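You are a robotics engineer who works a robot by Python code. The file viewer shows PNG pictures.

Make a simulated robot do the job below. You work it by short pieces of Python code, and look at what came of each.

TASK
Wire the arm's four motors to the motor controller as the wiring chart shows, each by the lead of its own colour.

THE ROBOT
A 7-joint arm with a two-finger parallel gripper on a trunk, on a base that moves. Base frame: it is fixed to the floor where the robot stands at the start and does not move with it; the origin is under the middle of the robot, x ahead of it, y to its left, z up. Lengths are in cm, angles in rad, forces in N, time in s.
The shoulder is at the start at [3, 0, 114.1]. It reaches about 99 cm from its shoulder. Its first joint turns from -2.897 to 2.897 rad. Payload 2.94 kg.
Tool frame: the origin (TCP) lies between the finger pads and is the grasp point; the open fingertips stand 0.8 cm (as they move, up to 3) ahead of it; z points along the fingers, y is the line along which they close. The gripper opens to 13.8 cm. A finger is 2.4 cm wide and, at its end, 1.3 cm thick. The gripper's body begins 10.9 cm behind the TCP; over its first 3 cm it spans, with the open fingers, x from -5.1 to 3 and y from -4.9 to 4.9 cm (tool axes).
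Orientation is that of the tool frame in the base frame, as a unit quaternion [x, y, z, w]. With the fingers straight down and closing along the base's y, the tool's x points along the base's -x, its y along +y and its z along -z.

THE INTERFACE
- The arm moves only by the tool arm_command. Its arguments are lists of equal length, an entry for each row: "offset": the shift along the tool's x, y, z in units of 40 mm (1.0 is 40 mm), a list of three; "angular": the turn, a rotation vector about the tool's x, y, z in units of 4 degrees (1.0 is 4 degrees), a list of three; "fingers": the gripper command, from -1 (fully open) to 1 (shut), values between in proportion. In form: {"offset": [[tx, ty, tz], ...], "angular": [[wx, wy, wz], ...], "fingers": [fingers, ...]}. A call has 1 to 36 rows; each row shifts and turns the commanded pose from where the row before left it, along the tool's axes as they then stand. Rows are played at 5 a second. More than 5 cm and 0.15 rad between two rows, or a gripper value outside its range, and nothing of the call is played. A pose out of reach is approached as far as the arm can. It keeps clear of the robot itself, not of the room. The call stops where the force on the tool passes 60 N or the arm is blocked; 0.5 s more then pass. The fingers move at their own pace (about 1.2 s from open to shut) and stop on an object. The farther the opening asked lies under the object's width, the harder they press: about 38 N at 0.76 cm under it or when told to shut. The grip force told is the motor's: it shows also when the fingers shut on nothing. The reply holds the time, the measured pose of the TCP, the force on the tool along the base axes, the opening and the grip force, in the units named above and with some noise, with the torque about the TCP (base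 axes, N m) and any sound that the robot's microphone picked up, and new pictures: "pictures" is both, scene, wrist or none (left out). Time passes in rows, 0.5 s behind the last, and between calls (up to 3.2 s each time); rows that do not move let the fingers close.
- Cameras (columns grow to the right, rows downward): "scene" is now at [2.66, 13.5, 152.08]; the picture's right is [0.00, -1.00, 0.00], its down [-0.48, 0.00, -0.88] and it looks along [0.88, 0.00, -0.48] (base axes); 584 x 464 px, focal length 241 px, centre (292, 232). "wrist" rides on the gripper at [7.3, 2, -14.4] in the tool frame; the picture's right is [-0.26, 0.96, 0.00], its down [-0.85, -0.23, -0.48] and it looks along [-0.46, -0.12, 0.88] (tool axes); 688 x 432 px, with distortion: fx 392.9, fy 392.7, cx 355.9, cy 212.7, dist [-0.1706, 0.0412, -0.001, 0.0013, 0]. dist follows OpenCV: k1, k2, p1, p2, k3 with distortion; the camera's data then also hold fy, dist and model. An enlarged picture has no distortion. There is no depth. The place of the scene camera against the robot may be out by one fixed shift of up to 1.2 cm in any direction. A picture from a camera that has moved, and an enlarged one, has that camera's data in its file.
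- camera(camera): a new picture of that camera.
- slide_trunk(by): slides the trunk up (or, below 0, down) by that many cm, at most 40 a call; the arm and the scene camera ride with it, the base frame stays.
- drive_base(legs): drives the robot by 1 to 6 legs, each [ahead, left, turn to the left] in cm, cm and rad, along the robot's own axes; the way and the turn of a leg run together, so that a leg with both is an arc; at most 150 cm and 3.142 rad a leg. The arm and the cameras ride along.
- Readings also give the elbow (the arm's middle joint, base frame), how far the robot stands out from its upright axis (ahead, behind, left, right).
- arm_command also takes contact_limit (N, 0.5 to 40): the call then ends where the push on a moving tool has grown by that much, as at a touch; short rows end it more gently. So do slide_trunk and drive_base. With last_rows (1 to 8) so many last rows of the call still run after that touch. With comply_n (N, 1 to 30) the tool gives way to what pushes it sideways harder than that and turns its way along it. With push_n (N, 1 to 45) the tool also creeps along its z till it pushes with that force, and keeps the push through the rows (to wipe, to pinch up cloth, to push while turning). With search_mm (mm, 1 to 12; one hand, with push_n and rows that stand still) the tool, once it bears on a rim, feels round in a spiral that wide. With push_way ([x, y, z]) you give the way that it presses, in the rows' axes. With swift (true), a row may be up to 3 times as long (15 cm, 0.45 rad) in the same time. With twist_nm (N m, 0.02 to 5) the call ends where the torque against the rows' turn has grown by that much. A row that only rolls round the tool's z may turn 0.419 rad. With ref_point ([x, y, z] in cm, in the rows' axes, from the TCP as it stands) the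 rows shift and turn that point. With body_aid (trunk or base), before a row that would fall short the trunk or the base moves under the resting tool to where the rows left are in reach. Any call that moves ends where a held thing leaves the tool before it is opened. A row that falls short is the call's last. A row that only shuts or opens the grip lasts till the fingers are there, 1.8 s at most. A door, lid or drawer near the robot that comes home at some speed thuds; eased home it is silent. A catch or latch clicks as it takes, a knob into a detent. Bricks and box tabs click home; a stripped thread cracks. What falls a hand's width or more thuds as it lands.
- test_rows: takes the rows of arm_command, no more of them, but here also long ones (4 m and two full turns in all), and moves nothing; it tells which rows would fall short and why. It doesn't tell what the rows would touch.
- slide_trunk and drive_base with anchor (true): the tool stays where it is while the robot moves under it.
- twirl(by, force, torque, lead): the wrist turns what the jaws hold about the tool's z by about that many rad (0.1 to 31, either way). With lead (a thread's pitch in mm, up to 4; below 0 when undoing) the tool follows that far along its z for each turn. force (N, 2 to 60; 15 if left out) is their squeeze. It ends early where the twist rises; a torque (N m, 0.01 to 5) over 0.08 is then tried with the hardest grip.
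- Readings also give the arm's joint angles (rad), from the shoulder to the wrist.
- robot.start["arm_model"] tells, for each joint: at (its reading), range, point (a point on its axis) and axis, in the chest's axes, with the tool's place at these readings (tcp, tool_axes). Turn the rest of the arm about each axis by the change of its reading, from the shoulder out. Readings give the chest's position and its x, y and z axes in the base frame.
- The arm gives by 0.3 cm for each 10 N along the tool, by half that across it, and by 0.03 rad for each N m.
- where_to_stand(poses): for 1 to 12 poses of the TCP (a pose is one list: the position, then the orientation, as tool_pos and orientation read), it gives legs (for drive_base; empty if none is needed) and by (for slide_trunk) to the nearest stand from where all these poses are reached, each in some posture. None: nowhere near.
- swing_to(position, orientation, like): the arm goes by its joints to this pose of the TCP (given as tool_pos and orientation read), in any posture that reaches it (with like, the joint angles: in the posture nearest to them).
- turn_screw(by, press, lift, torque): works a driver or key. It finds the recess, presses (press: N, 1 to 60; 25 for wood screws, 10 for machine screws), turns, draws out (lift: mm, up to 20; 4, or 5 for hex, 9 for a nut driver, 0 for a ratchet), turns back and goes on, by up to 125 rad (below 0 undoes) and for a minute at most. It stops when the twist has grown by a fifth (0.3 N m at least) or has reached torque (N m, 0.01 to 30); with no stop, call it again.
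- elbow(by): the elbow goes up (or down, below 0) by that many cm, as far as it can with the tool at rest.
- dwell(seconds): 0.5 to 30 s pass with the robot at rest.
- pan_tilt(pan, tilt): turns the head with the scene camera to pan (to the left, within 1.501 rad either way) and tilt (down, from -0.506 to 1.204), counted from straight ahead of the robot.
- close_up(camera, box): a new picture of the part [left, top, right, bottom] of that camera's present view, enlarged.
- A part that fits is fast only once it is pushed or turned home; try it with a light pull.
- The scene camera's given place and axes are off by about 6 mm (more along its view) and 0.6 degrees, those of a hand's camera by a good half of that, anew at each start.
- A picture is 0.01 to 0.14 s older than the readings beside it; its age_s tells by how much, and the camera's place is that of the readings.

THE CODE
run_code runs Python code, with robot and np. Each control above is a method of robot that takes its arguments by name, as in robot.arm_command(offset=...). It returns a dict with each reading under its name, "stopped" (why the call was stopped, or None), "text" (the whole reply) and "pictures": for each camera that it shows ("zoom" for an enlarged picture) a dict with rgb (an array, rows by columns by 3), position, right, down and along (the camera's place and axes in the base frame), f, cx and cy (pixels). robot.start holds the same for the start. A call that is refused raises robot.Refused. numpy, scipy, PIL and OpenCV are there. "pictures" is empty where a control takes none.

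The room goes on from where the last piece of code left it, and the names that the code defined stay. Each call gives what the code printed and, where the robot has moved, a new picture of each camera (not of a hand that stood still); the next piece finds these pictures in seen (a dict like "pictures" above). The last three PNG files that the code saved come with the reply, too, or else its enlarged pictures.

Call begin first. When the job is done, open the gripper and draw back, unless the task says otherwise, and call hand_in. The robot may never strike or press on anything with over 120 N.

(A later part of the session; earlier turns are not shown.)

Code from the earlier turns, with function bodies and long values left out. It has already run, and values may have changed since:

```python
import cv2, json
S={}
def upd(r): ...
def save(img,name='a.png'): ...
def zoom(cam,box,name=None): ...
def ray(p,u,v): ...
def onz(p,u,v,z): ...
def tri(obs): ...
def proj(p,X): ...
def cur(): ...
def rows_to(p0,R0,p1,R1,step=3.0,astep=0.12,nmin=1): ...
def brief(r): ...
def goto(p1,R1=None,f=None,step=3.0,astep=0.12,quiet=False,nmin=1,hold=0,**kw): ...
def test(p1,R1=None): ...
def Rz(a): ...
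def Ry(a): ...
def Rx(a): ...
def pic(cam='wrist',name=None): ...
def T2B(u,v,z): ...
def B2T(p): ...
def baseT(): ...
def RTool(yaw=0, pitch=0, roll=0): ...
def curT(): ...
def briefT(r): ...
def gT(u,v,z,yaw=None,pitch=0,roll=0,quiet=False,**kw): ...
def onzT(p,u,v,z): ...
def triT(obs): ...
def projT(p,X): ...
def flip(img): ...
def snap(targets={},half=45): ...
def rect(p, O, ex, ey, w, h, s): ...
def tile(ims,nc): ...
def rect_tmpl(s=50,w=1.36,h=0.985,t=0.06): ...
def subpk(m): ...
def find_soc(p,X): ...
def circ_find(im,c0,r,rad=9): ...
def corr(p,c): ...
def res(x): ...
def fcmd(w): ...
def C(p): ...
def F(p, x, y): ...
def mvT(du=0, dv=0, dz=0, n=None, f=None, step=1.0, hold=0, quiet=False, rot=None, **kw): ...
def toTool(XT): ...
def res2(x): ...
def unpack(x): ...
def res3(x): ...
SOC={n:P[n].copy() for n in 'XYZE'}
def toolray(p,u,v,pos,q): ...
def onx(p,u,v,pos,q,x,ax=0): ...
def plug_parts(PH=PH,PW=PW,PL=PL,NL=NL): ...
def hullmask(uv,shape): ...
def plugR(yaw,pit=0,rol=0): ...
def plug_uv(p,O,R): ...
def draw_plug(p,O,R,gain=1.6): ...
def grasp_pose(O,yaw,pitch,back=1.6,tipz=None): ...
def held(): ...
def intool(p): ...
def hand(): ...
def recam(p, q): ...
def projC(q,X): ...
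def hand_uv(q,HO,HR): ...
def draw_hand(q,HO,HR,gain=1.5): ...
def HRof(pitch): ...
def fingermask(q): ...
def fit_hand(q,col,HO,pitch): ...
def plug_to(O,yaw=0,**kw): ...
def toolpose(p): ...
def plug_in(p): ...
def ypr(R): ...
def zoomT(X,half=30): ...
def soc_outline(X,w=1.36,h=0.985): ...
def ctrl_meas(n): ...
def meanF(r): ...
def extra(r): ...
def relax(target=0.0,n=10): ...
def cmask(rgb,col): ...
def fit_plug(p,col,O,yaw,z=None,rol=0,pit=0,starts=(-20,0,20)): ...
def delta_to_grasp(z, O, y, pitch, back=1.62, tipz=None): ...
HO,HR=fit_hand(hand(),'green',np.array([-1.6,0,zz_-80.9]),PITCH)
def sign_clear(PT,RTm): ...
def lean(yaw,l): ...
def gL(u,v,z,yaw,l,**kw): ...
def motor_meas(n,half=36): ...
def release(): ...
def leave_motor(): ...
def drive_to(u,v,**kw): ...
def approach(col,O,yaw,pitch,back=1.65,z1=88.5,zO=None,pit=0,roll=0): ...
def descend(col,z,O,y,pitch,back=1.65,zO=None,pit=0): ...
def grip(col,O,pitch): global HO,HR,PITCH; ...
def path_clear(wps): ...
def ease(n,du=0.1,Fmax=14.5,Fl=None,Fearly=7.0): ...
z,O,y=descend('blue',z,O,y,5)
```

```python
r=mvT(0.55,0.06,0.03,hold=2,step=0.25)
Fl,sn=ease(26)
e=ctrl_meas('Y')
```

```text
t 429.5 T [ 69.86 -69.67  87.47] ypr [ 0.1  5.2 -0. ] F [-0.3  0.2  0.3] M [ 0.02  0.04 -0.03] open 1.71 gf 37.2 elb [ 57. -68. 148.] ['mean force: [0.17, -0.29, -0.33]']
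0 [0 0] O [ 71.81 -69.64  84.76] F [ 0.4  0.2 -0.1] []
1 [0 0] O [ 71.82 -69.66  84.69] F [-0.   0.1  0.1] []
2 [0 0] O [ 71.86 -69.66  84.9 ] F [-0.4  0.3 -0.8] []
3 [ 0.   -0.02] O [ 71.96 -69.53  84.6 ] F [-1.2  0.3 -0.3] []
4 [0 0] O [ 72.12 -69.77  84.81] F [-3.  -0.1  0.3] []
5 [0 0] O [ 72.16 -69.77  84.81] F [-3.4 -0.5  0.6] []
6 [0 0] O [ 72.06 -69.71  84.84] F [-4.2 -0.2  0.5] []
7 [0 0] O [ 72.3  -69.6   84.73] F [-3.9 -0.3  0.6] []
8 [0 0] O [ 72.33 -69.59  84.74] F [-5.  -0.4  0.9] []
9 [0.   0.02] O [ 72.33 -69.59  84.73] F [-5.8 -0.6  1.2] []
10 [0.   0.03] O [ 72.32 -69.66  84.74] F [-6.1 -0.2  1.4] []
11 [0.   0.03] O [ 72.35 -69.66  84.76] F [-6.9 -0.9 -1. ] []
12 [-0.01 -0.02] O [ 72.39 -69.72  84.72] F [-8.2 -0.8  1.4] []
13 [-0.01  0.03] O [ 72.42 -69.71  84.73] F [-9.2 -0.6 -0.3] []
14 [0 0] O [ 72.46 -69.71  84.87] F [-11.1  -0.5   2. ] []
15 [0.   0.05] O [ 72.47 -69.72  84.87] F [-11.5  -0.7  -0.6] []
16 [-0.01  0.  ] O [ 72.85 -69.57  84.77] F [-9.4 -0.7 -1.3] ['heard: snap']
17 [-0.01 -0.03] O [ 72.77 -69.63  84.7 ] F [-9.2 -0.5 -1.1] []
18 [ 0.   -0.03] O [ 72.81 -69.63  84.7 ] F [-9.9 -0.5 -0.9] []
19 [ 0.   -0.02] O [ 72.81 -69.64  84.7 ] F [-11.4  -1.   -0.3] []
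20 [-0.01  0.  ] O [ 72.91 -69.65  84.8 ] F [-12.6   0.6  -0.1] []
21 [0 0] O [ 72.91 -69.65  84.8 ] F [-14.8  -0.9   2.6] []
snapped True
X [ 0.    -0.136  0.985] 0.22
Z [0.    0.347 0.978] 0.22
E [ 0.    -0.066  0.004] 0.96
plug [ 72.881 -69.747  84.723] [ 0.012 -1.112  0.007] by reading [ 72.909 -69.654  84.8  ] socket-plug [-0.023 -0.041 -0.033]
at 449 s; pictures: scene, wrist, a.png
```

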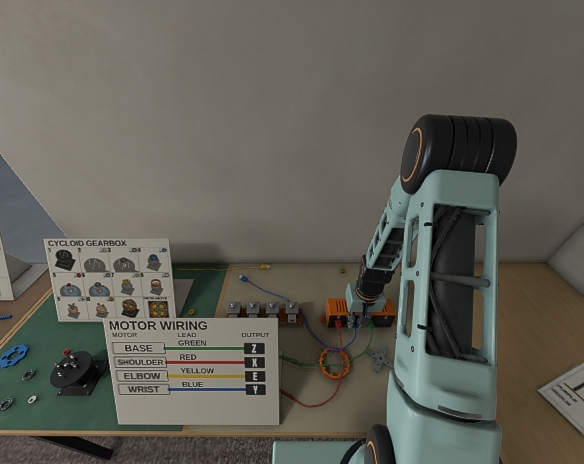

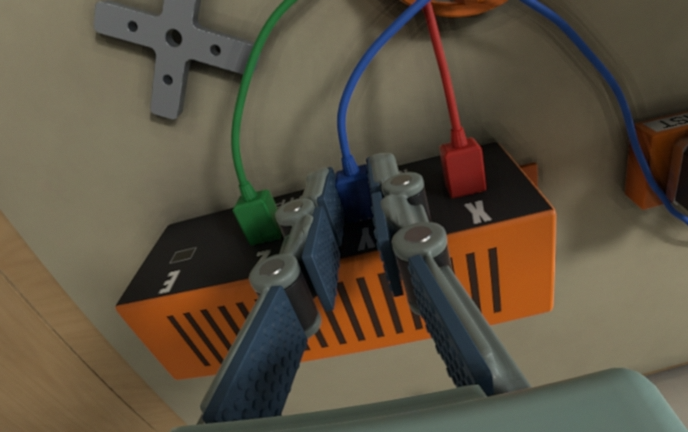

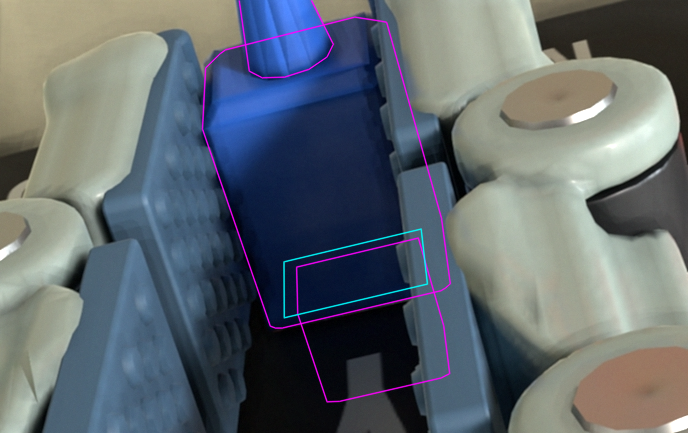

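```python
X0=onzT(seen['scene'],245,278,81);print(X0)
release()
r=mvT(-0.3,0,6,step=1.0,contact_limit=5)
r=gT(74,-68,106,0,0)
r=drive_to(28.5,-40)
r=gT(90,-33,98,58,-9,hold=1)
```

```text
[ 93.704 -29.994  81.   ]
relax -0.25 [ 72.93 -69.65  84.8 ] [-11.3  -0.7  -0.5] []
relax -0.25 [ 72.92 -69.65  84.8 ] [-6.9 -0.6 -2. ] []
relax -0.25 [ 72.92 -69.66  84.8 ] [-3.6  1.4 -2.4] []
relax -0.19 [ 72.92 -69.66  84.79] [-1.4  0.  -0.6] []
relax -0.11 [ 72.92 -69.66  84.79] [ 1.5  2.1 -3.2] []
relax 0.04 [ 72.92 -69.66  84.79] [-0.5  2.5 -0.2] []
t 456.9 T [ 71.06 -69.64  87.31] ypr [ 0.1  5.1 -0. ] F [0.3 0.7 0.4] M [-0.02 -0.02  0.02] open 2.68 gf 0.1 elb [ 57. -68. 148.] ['mean force: [-0.28, 0.25, 0.24]']
t 459.7 T [ 70.78 -69.79  93.44] ypr [0.1 5.1 0.1] F [-0.4 -0.  -0.1] M [-0.03  0.03  0.02] open 2.68 gf 0.1 elb [ 52. -68. 152.] []
t 461.2 T [ 74.   -68.01 106.05] ypr [ 0.2  0.1 -0.2] F [-0.6  0.7  0.6] M [ 0.02  0.04 -0.02] open 2.68 gf 0.0 elb [ 47. -66. 156.] []
base (array([ 28.261, -39.886]), np.float64(-0.07966132476005061)) dt 2.5 None []
t 466.0 T [ 89.89 -32.99  97.99] ypr [57.9 -9.1  0.1] F [ 0.5 -0.7  0. ] M [-0.01 -0.02  0.01] open 2.68 gf 0.0 elb [ 62. -38. 142.] []
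at 466 s; pictures: scene, wrist
```

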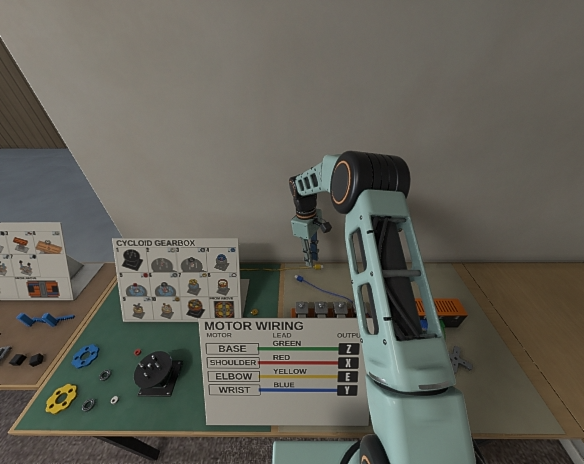

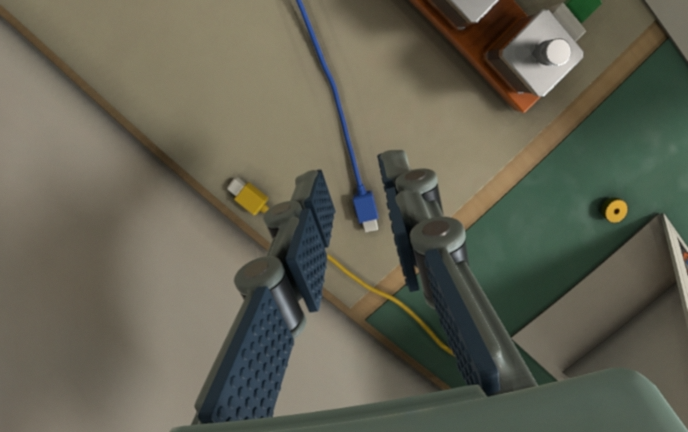

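```python
q=C(seen['wrist'])
for uv in [(3,12),(148,150),(345,315),(437,389)]: print(onzT(q,*uv,80.0))
print('yellow',onzT(q,251,199,81.3))
X0=onzT(q,364,206,81.2);print(X0)
z,O,y=approach('blue',X0+[0.6,1.0,-0.4],58,-9,back=1.8)
print(S['joint angles'])
```

```text
[103.358 -66.469  80.   ]
[103.847 -47.355  80.   ]
[103.787 -22.557  80.   ]
[104.031  -8.379  80.   ]
yellow [100.085 -37.085  81.3  ]
[ 93.693 -29.431  81.2  ]
fit [ 94.498 -28.153  80.82 ] 56.11873211395765
t 470.9 T [ 93.79 -29.27  88.48] ypr [56.4 -9.  -0.2] F [ 0.1 -0.5 -0.2] M [-0.04  0.01 -0.02] open 2.58 gf 0.0 elb [ 66. -35. 132.] ['mean force: [-0.17, 0.36, 0.18]']
fit [ 94.505 -28.168  80.82 ] 56.28616502056245
[-0.127, 1.243, 0.201, 0.918, -0.335, 1.122, -0.613]
at 471 s; pictures: scene, wrist, a.png
```

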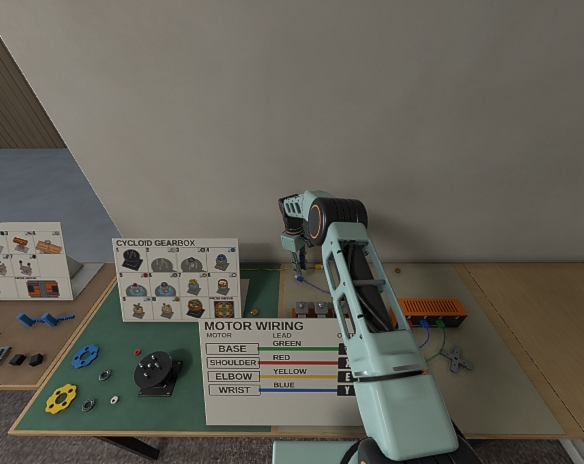

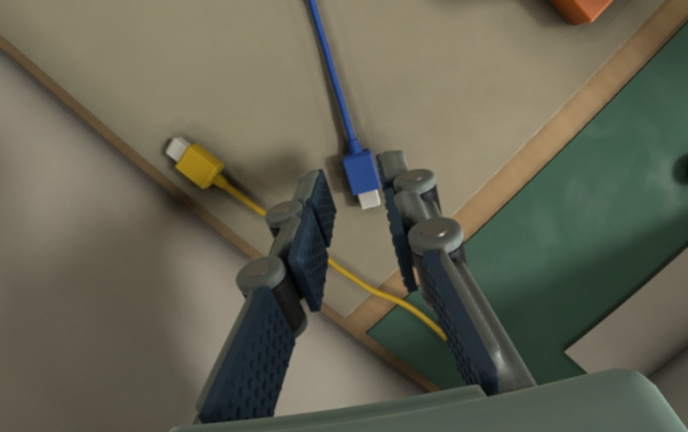

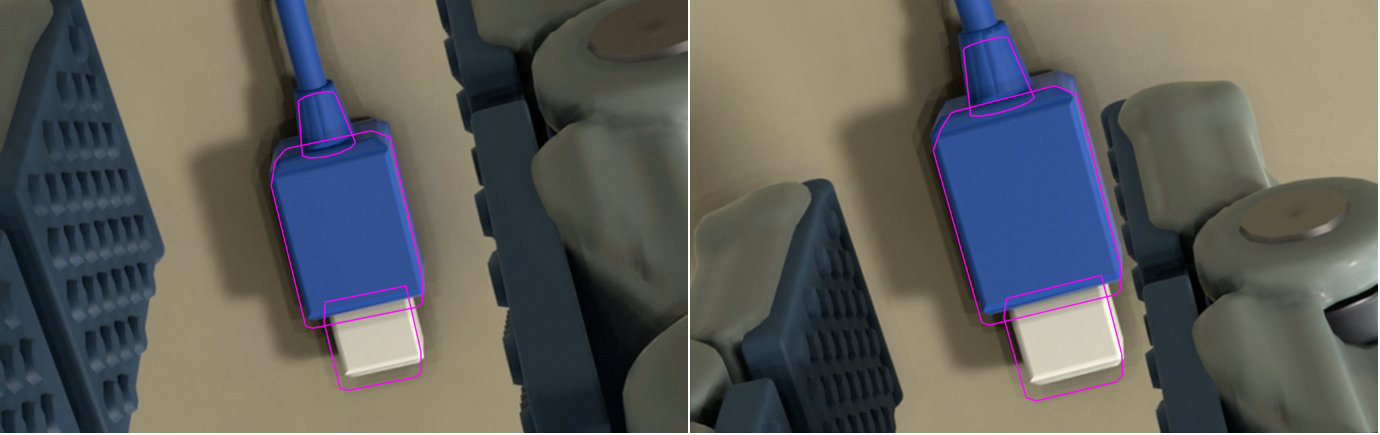

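```python
hs=cv2.cvtColor(z['rgb'],cv2.COLOR_RGB2HSV)
for xy in [(330,200),(365,85),(265,110),(418,260),(90,330),(140,300),(480,320),(430,150)]: print(xy,z['rgb'][xy[1],xy[0]],hs[xy[1],xy[0]])
_cm=cmask
def cmask(rgb,col):
    if col=='blue':
        h=cv2.cvtColor(cv2.GaussianBlur(rgb,(0,0),1.0),cv2.COLOR_RGB2HSV).astype(float);H,Sa,V=h[...,0],h[...,1]/255,h[...,2]
        return (H>108)&(H<128)&(Sa>0.22)&(V>22)
    return _cm(rgb,col)
O,y,im=fit_plug(C(z),'blue',O,y,starts=(0,));print(O,y)
save(tile([im,(cmask(z['rgb'],'blue')[...,None]*np.ones(3)*255).astype(np.uint8)],2),'a.png')
```

```text
(330, 200) [30 51 93] [110 173  93]
(365, 85) [33 42 66] [112 127  66]
(265, 110) [30 36 50] [111 102  50]
(418, 260) [33 53 95] [110 166  95]
(90, 330) [27 36 41] [101  87  41]
(140, 300) [23 28 31] [101  66  31]
(480, 320) [25 33 37] [100  83  37]
(430, 150) [24 30 33] [100  70  33]
[ 94.383 -28.263  80.82 ] 57.21251332582449
at 471 s; pictures: a.png
```

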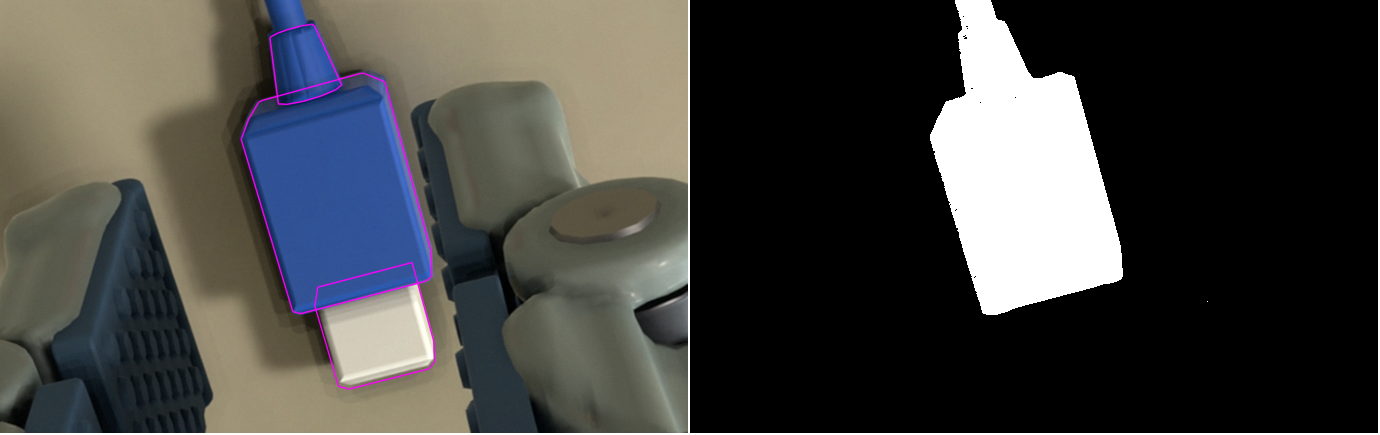

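```python
z,O,y=descend('blue',z,O,y,-9,back=1.8)
if not S['stopped']:
    grip('blue',O,-9)
    r=gT(91,-32,91,57,-9,step=1.0)
    r=gT(83,-43,107,57,-5,step=1.3)
    r=gT(72,-55,120,50,0,step=1.3)
    r=gT(60,-57,119,30,0,step=1.0,hold=3)
    save(zoom('scene',[320,230,520,430])['rgb'],'a.png')
```

```text
[-0.074 -0.065 -5.008] 0.8294830062782523
t 474.0 T [ 93.65 -29.38  83.49] ypr [56.9 -9.  -0.1] F [ 0.7  0.1 -0.5] M [-0.01  0.02 -0.03] open 2.58 gf 0.1 elb [ 67. -35. 128.] ['mean force: [0.11, 0.04, 0.19]']
fit [ 94.343 -28.197  80.82 ] 57.5744041189884 in tool [-1.775 -0.047  2.452] z 83.51699987819588
t 476.4 T [ 93.71 -29.24  83.65] ypr [56.9 -9.  -0.1] F [-0.2  0.7 -0.3] M [-0.    0.04 -0.01] open 1.73 gf 31.3 elb [ 67. -35. 128.] ['mean force: [0.05, -0.12, 0.04]']
HO [-1.715  0.021  2.503]
t 478.6 T [ 90.98 -32.16  90.91] ypr [57.  -9.1  0.2] F [ 0.5 -0.1  0.7] M [ 0.01 -0.03 -0.02] open 1.73 gf 31.6 elb [ 65. -37. 137.] []
t 482.3 T [ 83.05 -42.97 106.87] ypr [57.1 -4.9  0.1] F [-0.2 -0.1  0.2] M [-0.02 -0.02 -0.01] open 1.73 gf 31.5 elb [ 54. -44. 151.] []
t 486.2 T [ 71.86 -55.21 120.12] ypr [50.2  0.2  0. ] F [ 0.6  0.  -0.2] M [-0.01  0.01 -0.02] open 1.73 gf 31.3 elb [ 41. -44. 158.] []
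t 489.6 T [ 60.   -56.93 118.76] ypr [30.   0.2 -0.2] F [-0.8 -0.2  0.4] M [0.02 0.01 0.  ] open 1.73 gf 31.1 elb [ 32. -40. 159.] ['mean force: [0.01, 0.31, -0.4]']
at 490 s; pictures: scene, wrist, b.png, c.png, a.png
```

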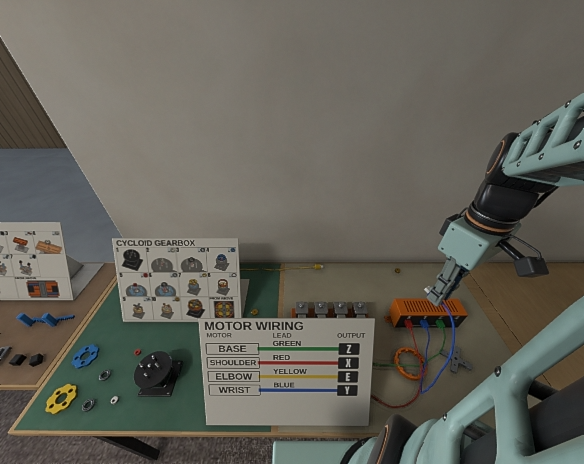

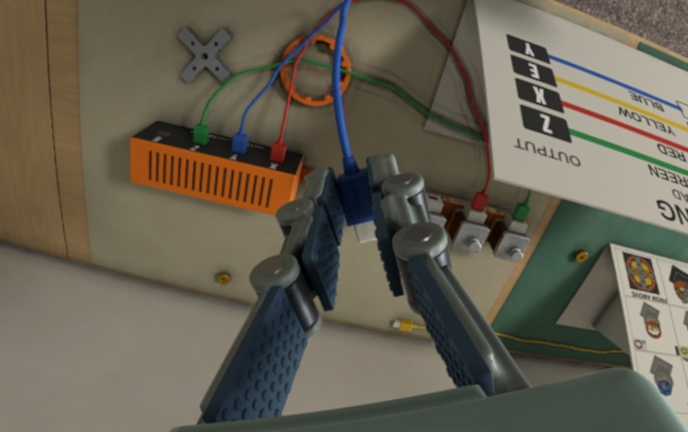

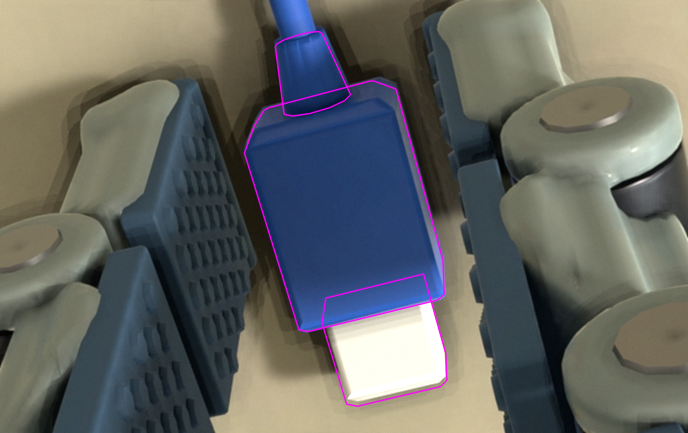

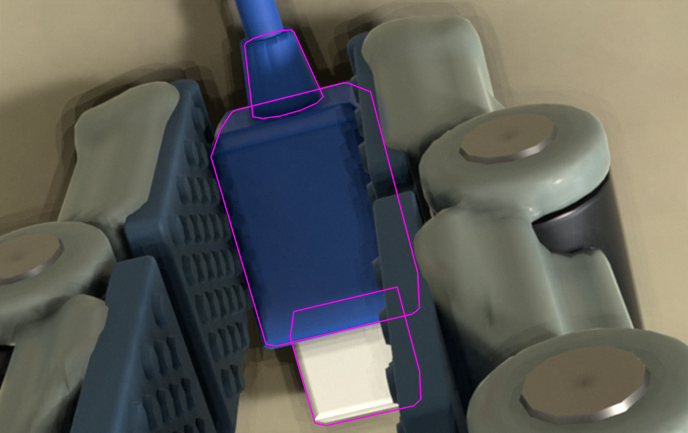

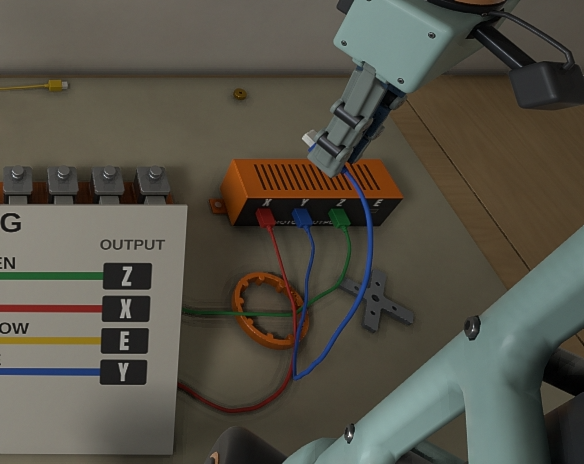

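```python
v=SOC['WRIST'][1]
wps=[(64,-56,105,0,5),(69,-53,96,0,12),(70.1,v,91,0,14),(70.1,v,87.7,0,13)]
print(path_clear(wps))
r=gL(*wps[0],step=0.9,astep=0.06)
r=gL(*wps[1],step=0.8,astep=0.06)
r=gL(*wps[2],step=0.8,contact_limit=3)
if not r['stopped']: r=gL(*wps[3],step=0.6,contact_limit=3)
if not r['stopped']: r=plug_to([71.35,v,84.75],0,step=0.4,astep=0.03,contact_limit=3,hold=2)
z=motor_meas('WRIST')
save(draw_hand(hand(),HO,HR),'b.png')
```

```text
[np.float64(10.28), np.float64(4.58), np.float64(3.09), np.float64(2.66)]
t 493.3 T [ 64.09 -55.93 105.03] ypr [ 0.1 -5.2 -0.3] F [-0.4  0.3 -0.2] M [-0.02 -0.02  0.02] open 1.73 gf 31.3 elb [ 43. -46. 157.] []
   sign clearance 10.22
t 496.4 T [ 68.85 -53.1   95.92] ypr [ -0.1 -11.8   0.2] F [ 0.6  0.3 -0.3] M [-0.01  0.02 -0.03] open 1.73 gf 30.9 elb [ 53. -49. 150.] []
   sign clearance 4.53
t 499.5 T [ 70.17 -49.32  91.09] ypr [ -0.2 -13.8   0.2] F [ 0.3  0.4 -0.8] M [ 0.02 -0.02  0.02] open 1.73 gf 31.2 elb [ 58. -47. 147.] []
   sign clearance 3.15
t 501.3 T [ 70.14 -49.07  87.69] ypr [  0.2 -13.5  -0.2] F [-0.4  0.3  0.7] M [-0.02  0.    0.01] open 1.73 gf 31.9 elb [ 59. -48. 145.] []
   sign clearance 3.25
t 502.4 T [ 70.11 -49.33  87.5 ] ypr [ 0.  -8.8  0. ] F [-0.2  0.3 -0.5] M [ 0.01 -0.02  0.02] open 1.73 gf 31.2 elb [ 58. -48. 146.] ['mean force: [-0.09, 0.29, -0.07]']
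plug [ 71.3   -49.241  84.603] [ 0.013  0.083 -0.044] by reading [ 71.422 -49.307  84.763] socket-plug [ 1.57  -0.019  0.087]
at 502 s; pictures: scene, wrist, a.png, b.png
```

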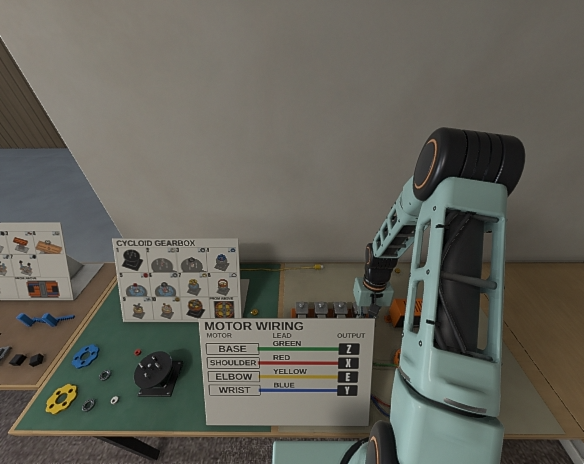

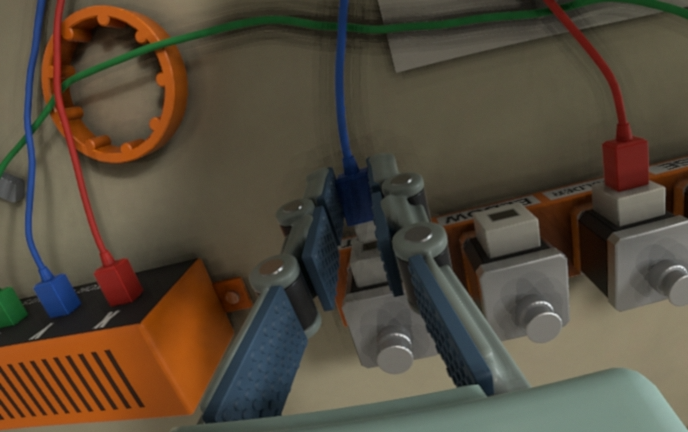

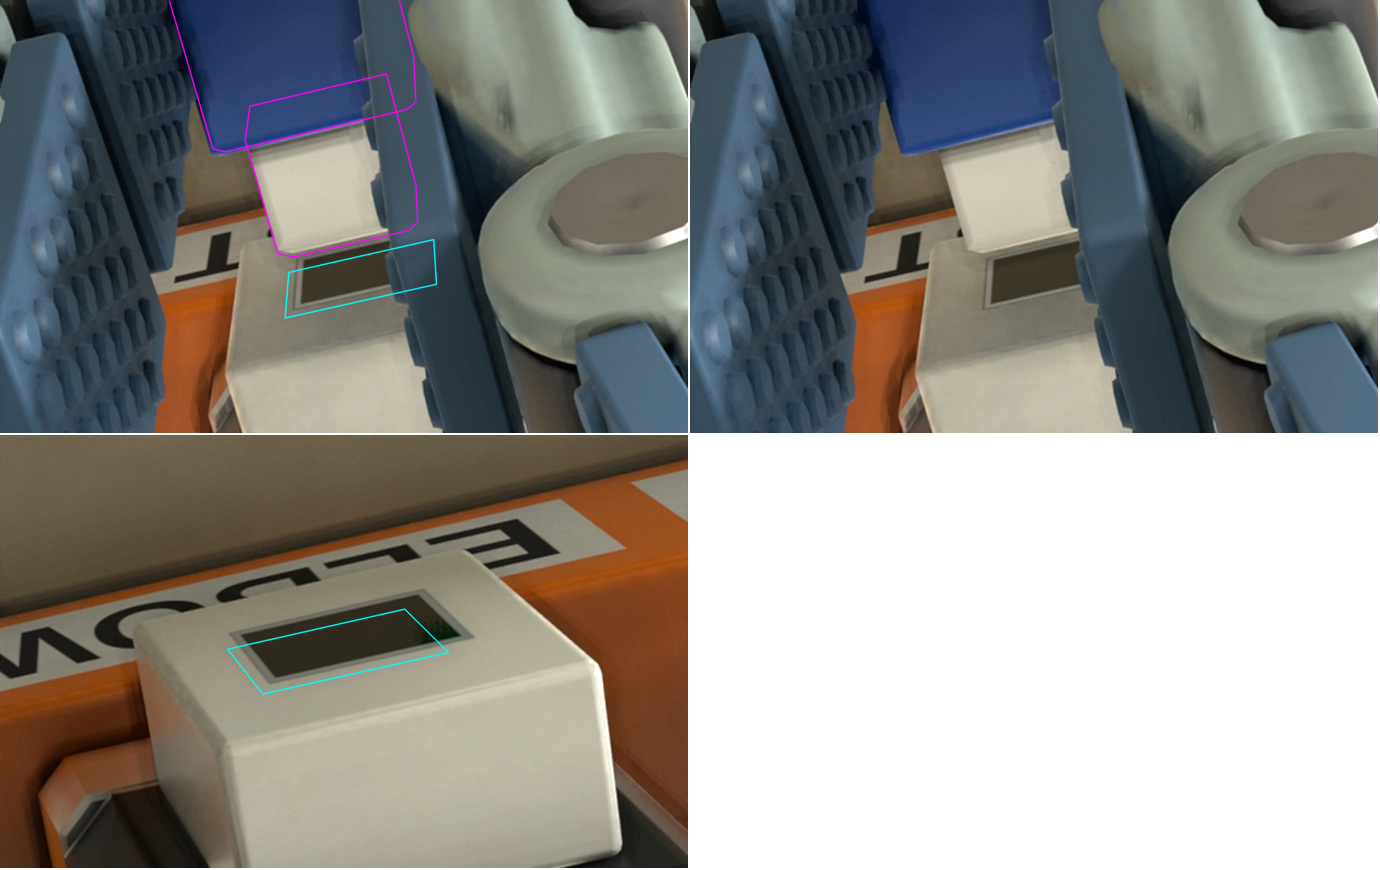

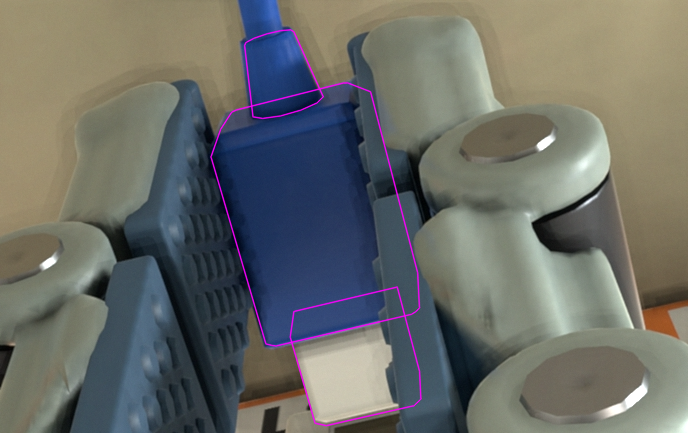

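```python
r=mvT(0.25,0.13,0.03,hold=2,step=0.25)
Fl,sn=ease(26)
z=motor_meas('WRIST')
```

```text
t 503.3 T [ 70.17 -49.22  87.47] ypr [ 0. -9.  0.] F [ 0.1  0.3 -0.2] M [ 0.    0.   -0.02] open 1.73 gf 31.2 elb [ 58. -47. 146.] ['mean force: [0.21, 0.12, -0.5]']
0 [0 0] O [ 71.56 -49.19  84.67] F [-0.1  0.1  0. ] []
1 [0 0] O [ 71.74 -49.13  84.76] F [ 0.1 -0.4 -0.4] []
2 [0 0] O [ 71.94 -49.23  84.81] F [-0.   0.2 -1.1] []
3 [ 0.   -0.03] O [ 71.9  -49.22  84.77] F [-1.3  0.1 -0.5] []
4 [0 0] O [ 72.03 -49.14  84.74] F [-2.3 -0.2  0.5] []
5 [0 0] O [ 72.12 -49.21  84.71] F [-3.2 -0.1  0.2] []
6 [0 0] O [ 72.14 -49.22  84.71] F [-3.4 -0.1  0.4] []
7 [0 0] O [ 72.25 -49.27  84.87] F [-3.9  0.3  0.8] []
8 [0.   0.02] O [ 72.26 -49.27  84.88] F [-4.3 -0.1  0.6] []
9 [0 0] O [ 72.29 -49.28  84.88] F [-5.2 -0.  -1.5] []
10 [ 0.   -0.04] O [ 72.35 -49.08  84.75] F [-6.7  0.2  0.9] []
11 [0.   0.02] O [ 72.36 -49.08  84.75] F [-7.4 -0.2  1.5] []
12 [0.   0.04] O [ 72.35 -49.24  84.74] F [-8.2 -0.2 -1.4] []
13 [ 0.   -0.03] O [ 72.4  -49.24  84.74] F [-9.8  0.1  1.6] []
14 [0.   0.04] O [ 72.49 -49.22  84.8 ] F [-10.1   0.4  -1.4] []
15 [ 0.   -0.03] O [ 72.54 -49.21  84.79] F [-11.5   0.2   1.8] []
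16 [0.   0.04] O [ 72.78 -49.3   84.68] F [-9.   0.5 -1.7] ['heard: snap']
17 [ 0.   -0.04] O [ 72.98 -49.24  84.8 ] F [-9.2 -0.3  0.7] []
18 [0.   0.02] O [ 72.98 -49.24  84.8 ] F [-10.4   0.2  -1.1] []
19 [ 0.   -0.03] O [ 72.98 -49.24  84.79] F [-12.1   0.3   1.8] []
20 [0.   0.04] O [ 72.98 -49.24  84.8 ] F [-12.3  -0.1  -0.8] []
21 [ 0.   -0.02] O [ 72.98 -49.24  84.8 ] F [-13.7   0.2  -0.6] []
22 [0 0] O [ 72.98 -49.24  84.8 ] F [-16.6   0.1   2.5] []
snapped True
plug [ 73.092 -49.187  84.635] [-0.004 -1.27   0.092] by reading [ 72.978 -49.24   84.798] socket-plug [-0.222 -0.073  0.055]
at 524 s; pictures: scene, wrist, a.png
```

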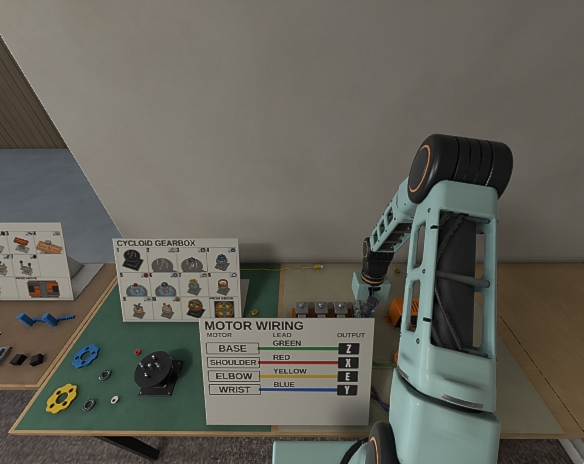

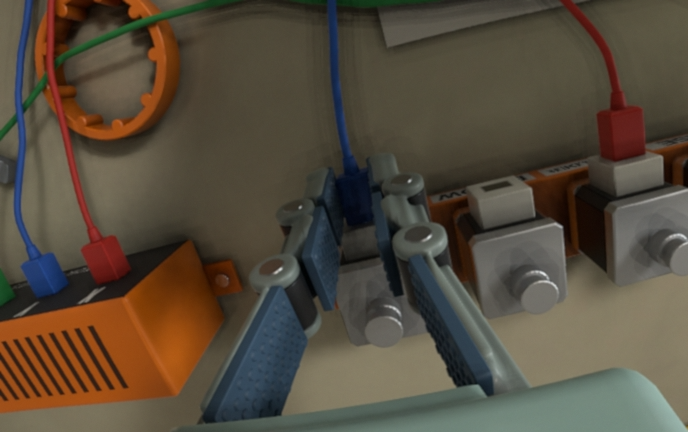

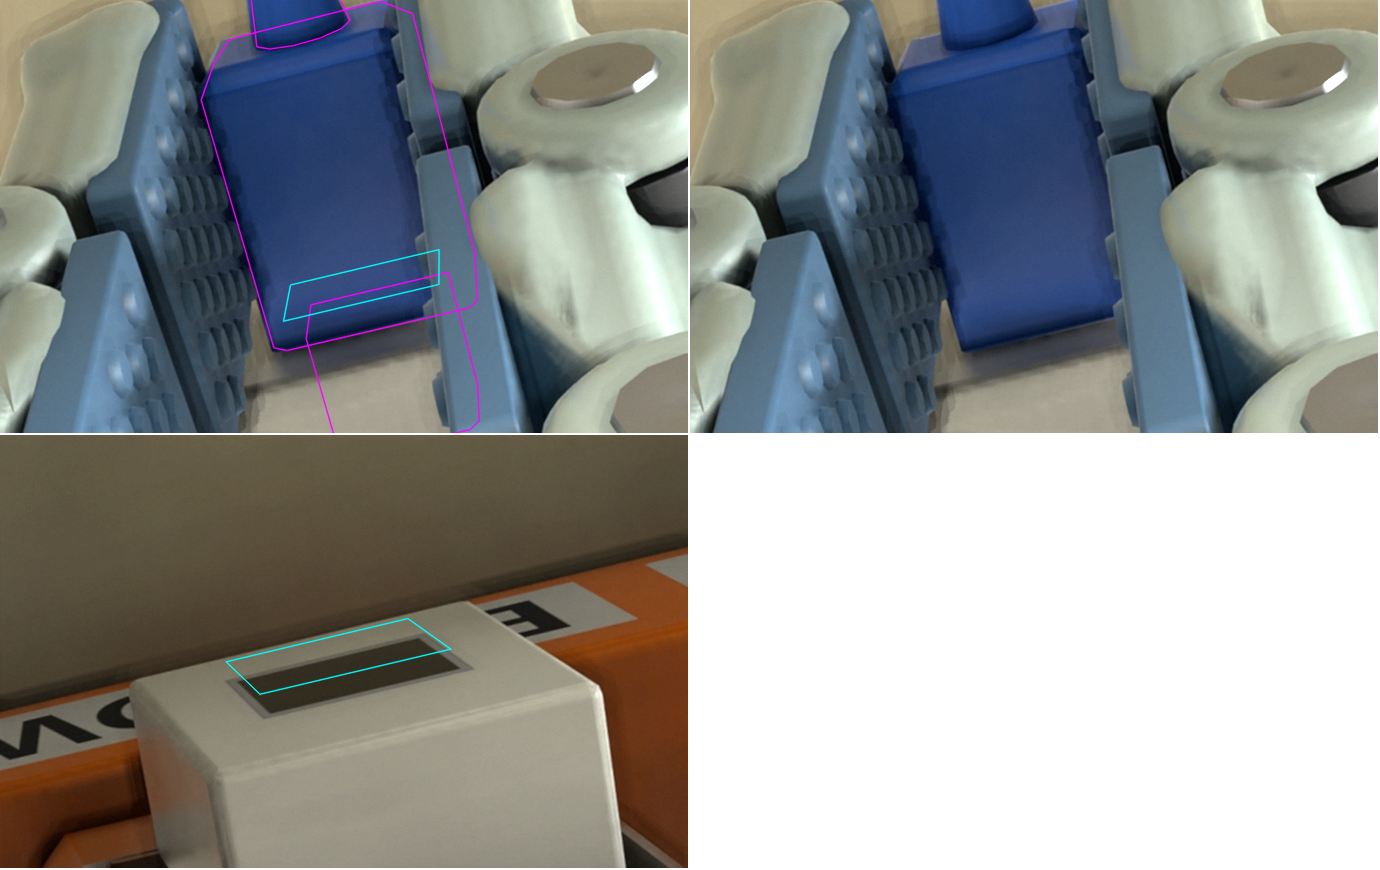

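```python
release(); leave_motor()
r=gT(80,-45,104,0,0)
r=gT(86,-38,102,-90,0)
r=gL(96,-36,96,-90,-14,step=1.5,hold=2)
z=zoomT([100.1,-37,81],40)
O,y,im=fit_plug(C(z),'yellow',np.array([100.1,-38.2,80.8]),-90);print(O,y);save(im,'a.png')
print(S['joint angles'])
```

```text
relax -0.25 [ 72.99 -49.23  84.8 ] [-12.7   0.2  -1.3] []
relax -0.25 [ 72.99 -49.24  84.79] [-9.3  0.5 -1.3] []
relax -0.25 [ 72.99 -49.24  84.78] [-4.8 -0.2  0.2] []
relax -0.23 [ 72.99 -49.24  84.79] [-1.4  0.  -3.2] []
relax -0.11 [ 72.99 -49.24  84.78] [ 1.1  0.2 -0.6] []
relax -0.03 [ 72.99 -49.24  84.78] [ 2.7 -0.1 -0.7] []
relax 0.1 [ 72.99 -49.24  84.78] [0.7 0.2 0.6] []
t 532.5 T [ 71.68 -49.27  87.52] ypr [-0.1 -8.8  0. ] F [-0.1  0.3 -0.1] M [-0.01 -0.01 -0.04] open 2.73 gf 0.5 elb [ 59. -48. 145.] ['mean force: [0.33, -0.13, 0.06]']
t 533.9 T [ 71.57 -49.21  89.46] ypr [-0.1 -8.8  0. ] F [ 0.2 -0.  -0.1] M [-0.01 -0.02  0.02] open 2.67 gf 0.0 elb [ 58. -48. 147.] []
2.816185625334386
t 535.4 T [ 72.17 -49.18  91.97] ypr [ -0.1 -10.9   0. ] F [ 0.6 -0.3 -0.5] M [0.03 0.01 0.  ] open 2.67 gf 0.1 elb [ 57. -47. 147.] []
   sign clearance 4.37
t 538.4 T [ 74.1  -49.33  98.12] ypr [  0.  -10.9   0. ] F [0.4 0.6 0.1] M [0. 0. 0.] open 2.67 gf 0.1 elb [ 54. -47. 150.] []
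   sign clearance 8.53
t 539.7 T [ 79.97 -44.89 103.89] ypr [ 0.3 -0.4 -0.1] F [-0.5 -0.8 -0.8] M [0.01 0.02 0.01] open 2.67 gf 0.0 elb [ 52. -44. 152.] []
t 542.8 T [ 85.97 -38.18 101.97] ypr [-90.2  -0.3  -0.2] F [ 0.3 -0.8  1.1] M [-0.04  0.02 -0.03] open 2.67 gf 0.2 elb [ 57. -37. 149.] []
t 544.9 T [ 96.03 -35.9   95.98] ypr [-90.4   0.3  14.2] F [-1.3  0.6 -0.8] M [ 0.02 -0.   -0.02] open 2.67 gf 0.1 elb [ 61. -35. 143.] ['mean force: [0.15, -0.27, -0.16]']
   sign clearance 25.5
[100.494 -38.346  80.82 ] -87.40106908243945
[-0.176, 0.888, -0.166, 1.426, 0.182, 0.595, 1.525]
at 545 s; pictures: scene, wrist, a.png
```

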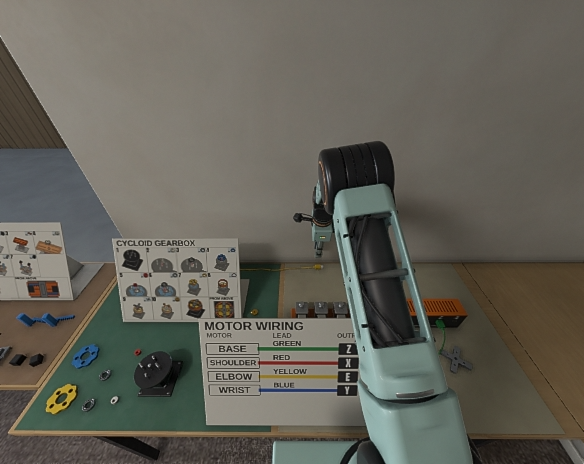

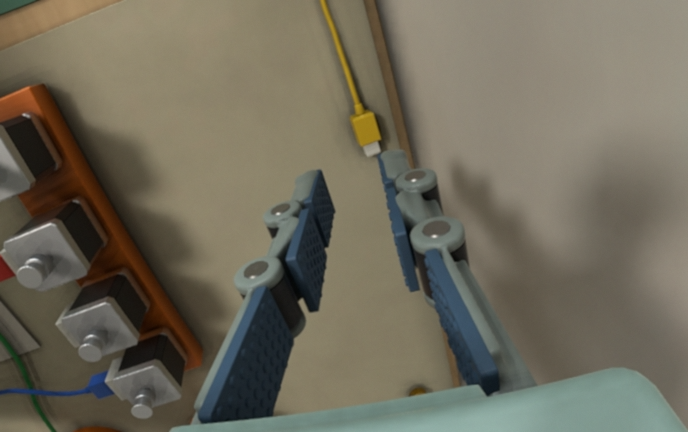

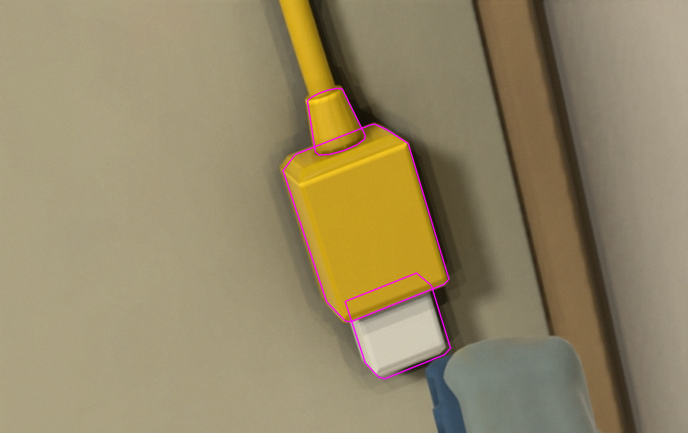

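```python
def lean_grasp(O,y,l,tipz):
    R=lean(y,l);n=np.array([np.cos(np.radians(y)),np.sin(np.radians(y)),0])
    tip=np.array(O)-1.4*n;tip[2]=tipz
    return tip-R.apply([0,0,2.98])
G=lean_grasp(O,y,-14,80.92);print(G)
r=gL(G[0]-0.3,G[1],90,y,-14,step=1.0,contact_limit=3,f=fcmd(2.5))
if not r['stopped']: r=gL(G[0],G[1],86.5,y,-14,step=0.6,contact_limit=3,hold=2)
z=zoomT(O+[0,1,0],50)
O,y,im=fit_plug(C(z),'yellow',O,y,starts=(0,));print(O,y);save(im,'a.png')
PT=B2T(toolpose(z)[0]);PT[2]=(PT[2]+curT()[0][2])/2
dd=lean_grasp(O,y,-14,80.92)-PT;print(dd)
```

```text
[ 99.709 -36.948  83.811]
t 548.2 T [ 99.44 -36.89  90.26] ypr [-87.3   0.9  14.2] F [0.  0.2 0.7] M [ 0.01 -0.    0.02] open 2.52 gf 0.1 elb [ 64. -36. 137.] []
   sign clearance 27.59
t 550.2 T [ 99.74 -37.1   86.46] ypr [-87.3   0.2  14.2] F [ 1.   0.7 -0.2] M [-0.02  0.03 -0.01] open 2.52 gf 0.1 elb [ 65. -37. 134.] ['mean force: [0.05, 0.17, -0.08]']
   sign clearance 26.95
[100.458 -38.279  80.82 ] -87.23165315597414
[-0.103  0.259 -2.599]
at 550 s; pictures: scene, wrist, a.png
```

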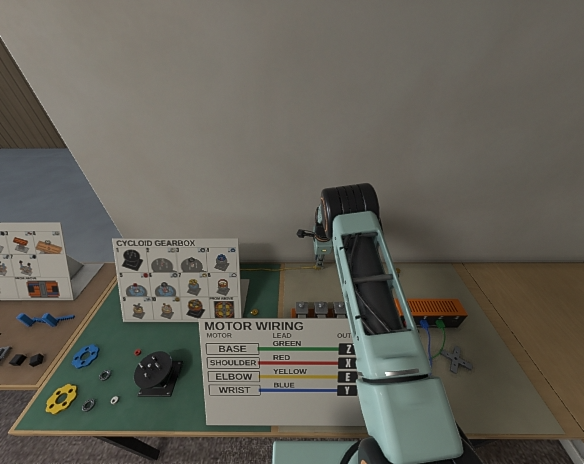

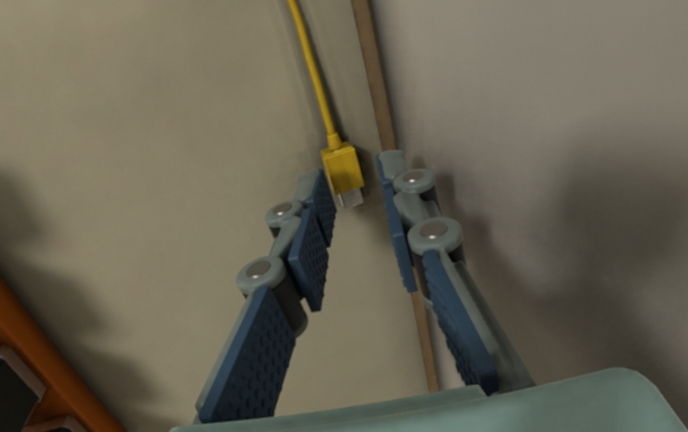

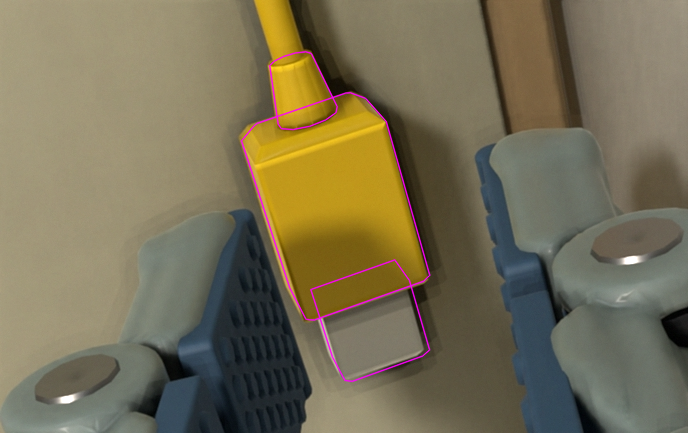

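```python
r=mvT(*dd,step=0.3,contact_limit=3,hold=2)
i1=hand()['rgb']
r=mvT(f=fcmd(1.6),hold=2,quiet=True)
r=mvT(f=1,hold=3)
i2=hand()['rgb']
r=mvT(-1,-0.5,1.5,step=0.4,hold=1)
i3=hand()['rgb']
save(np.clip(tile([i[:,100:560] for i in(i1,i2,i3)],3)*1.4,0,255).astype(np.uint8),'a.png')
```

```text
t 552.6 T [ 99.63 -36.87  83.92] ypr [-87.3   0.2  14.2] F [ 0.5  0.6 -0.3] M [-0.   -0.03  0.  ] open 2.52 gf 0.1 elb [ 66. -36. 133.] ['mean force: [-0.15, -0.05, 0.02]']
t 559.6 T [ 99.63 -36.77  83.98] ypr [-87.4   0.3  14.2] F [-1.6 -1.1  4. ] M [ 0.04  0.02 -0.02] open 0.03 gf 29.8 elb [ 66. -36. 133.] ['mean force: [-1.7, -0.38, 4.88]']
t 560.9 T [ 98.66 -37.32  85.37] ypr [-87.3   0.2  14.2] F [-0.5  0.6  0.1] M [-0.04 -0.06 -0.01] open 0.03 gf 29.7 elb [ 65. -37. 135.] []
at 561 s; pictures: scene, wrist, a.png
```

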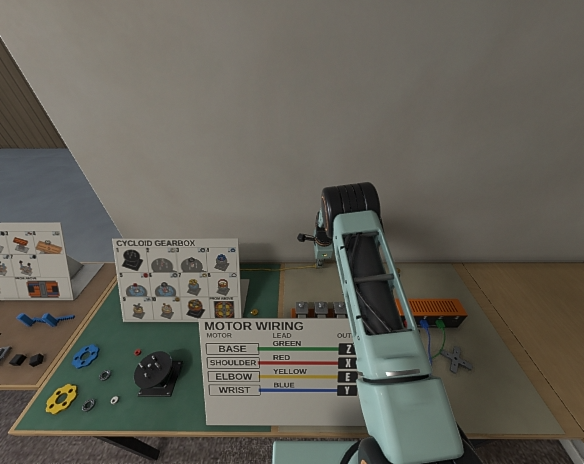

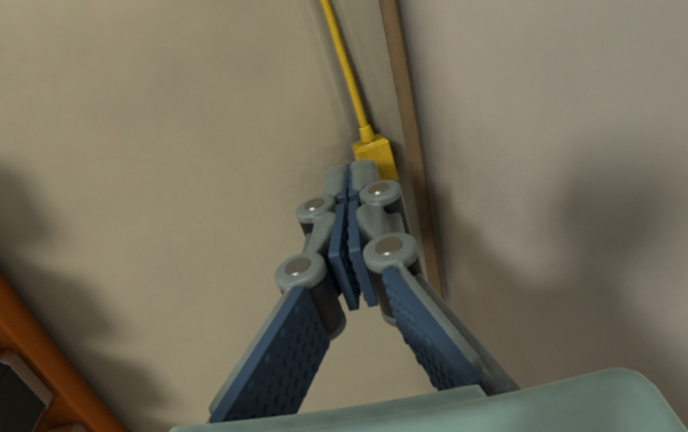

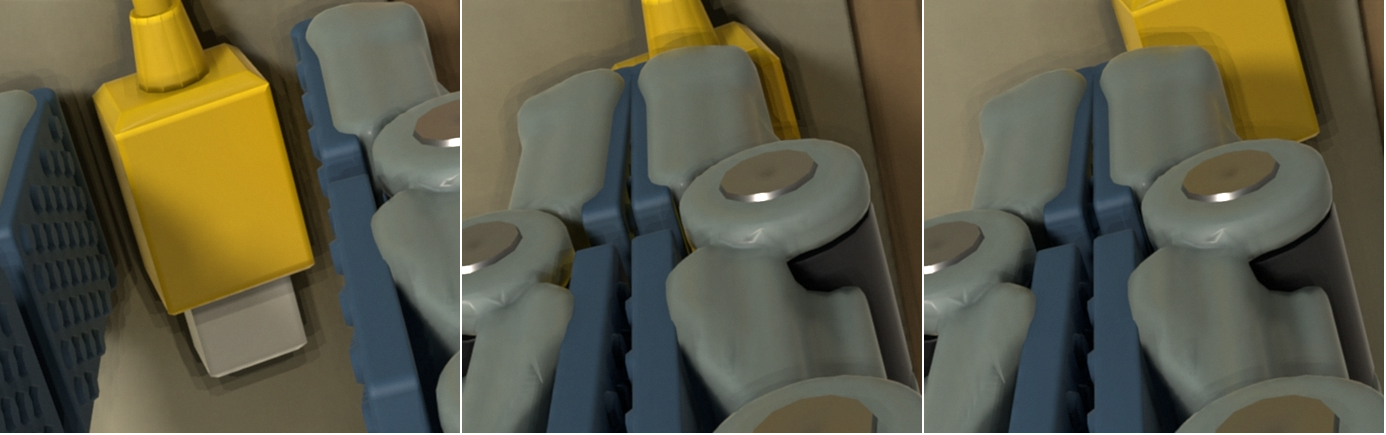

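```python
r=mvT(-1.5,0,4,step=1.0,quiet=True)
r=gL(97,-37,91,-87.3,-14,step=1.0,f=fcmd(4.0),hold=3)
z=zoomT([101,-37,81],45)
O,y,im=fit_plug(C(z),'yellow',np.array([101,-38.2,80.8]),-87);print(O,y);save(im,'a.png')
q=C(z)
```

```text
t 563.4 T [ 97.   -36.99  91.11] ypr [-87.3   0.8  13.5] F [ 0.1 -0.4 -0.3] M [-0.02 -0.03  0.  ] open 4.0 gf 0.2 elb [ 63. -36. 140.] ['mean force: [-0.05, 0.01, -0.13]']
   sign clearance 25.65
[100.975 -38.379  80.82 ] -85.10281629204843
at 563 s; pictures: scene, wrist, a.png
```

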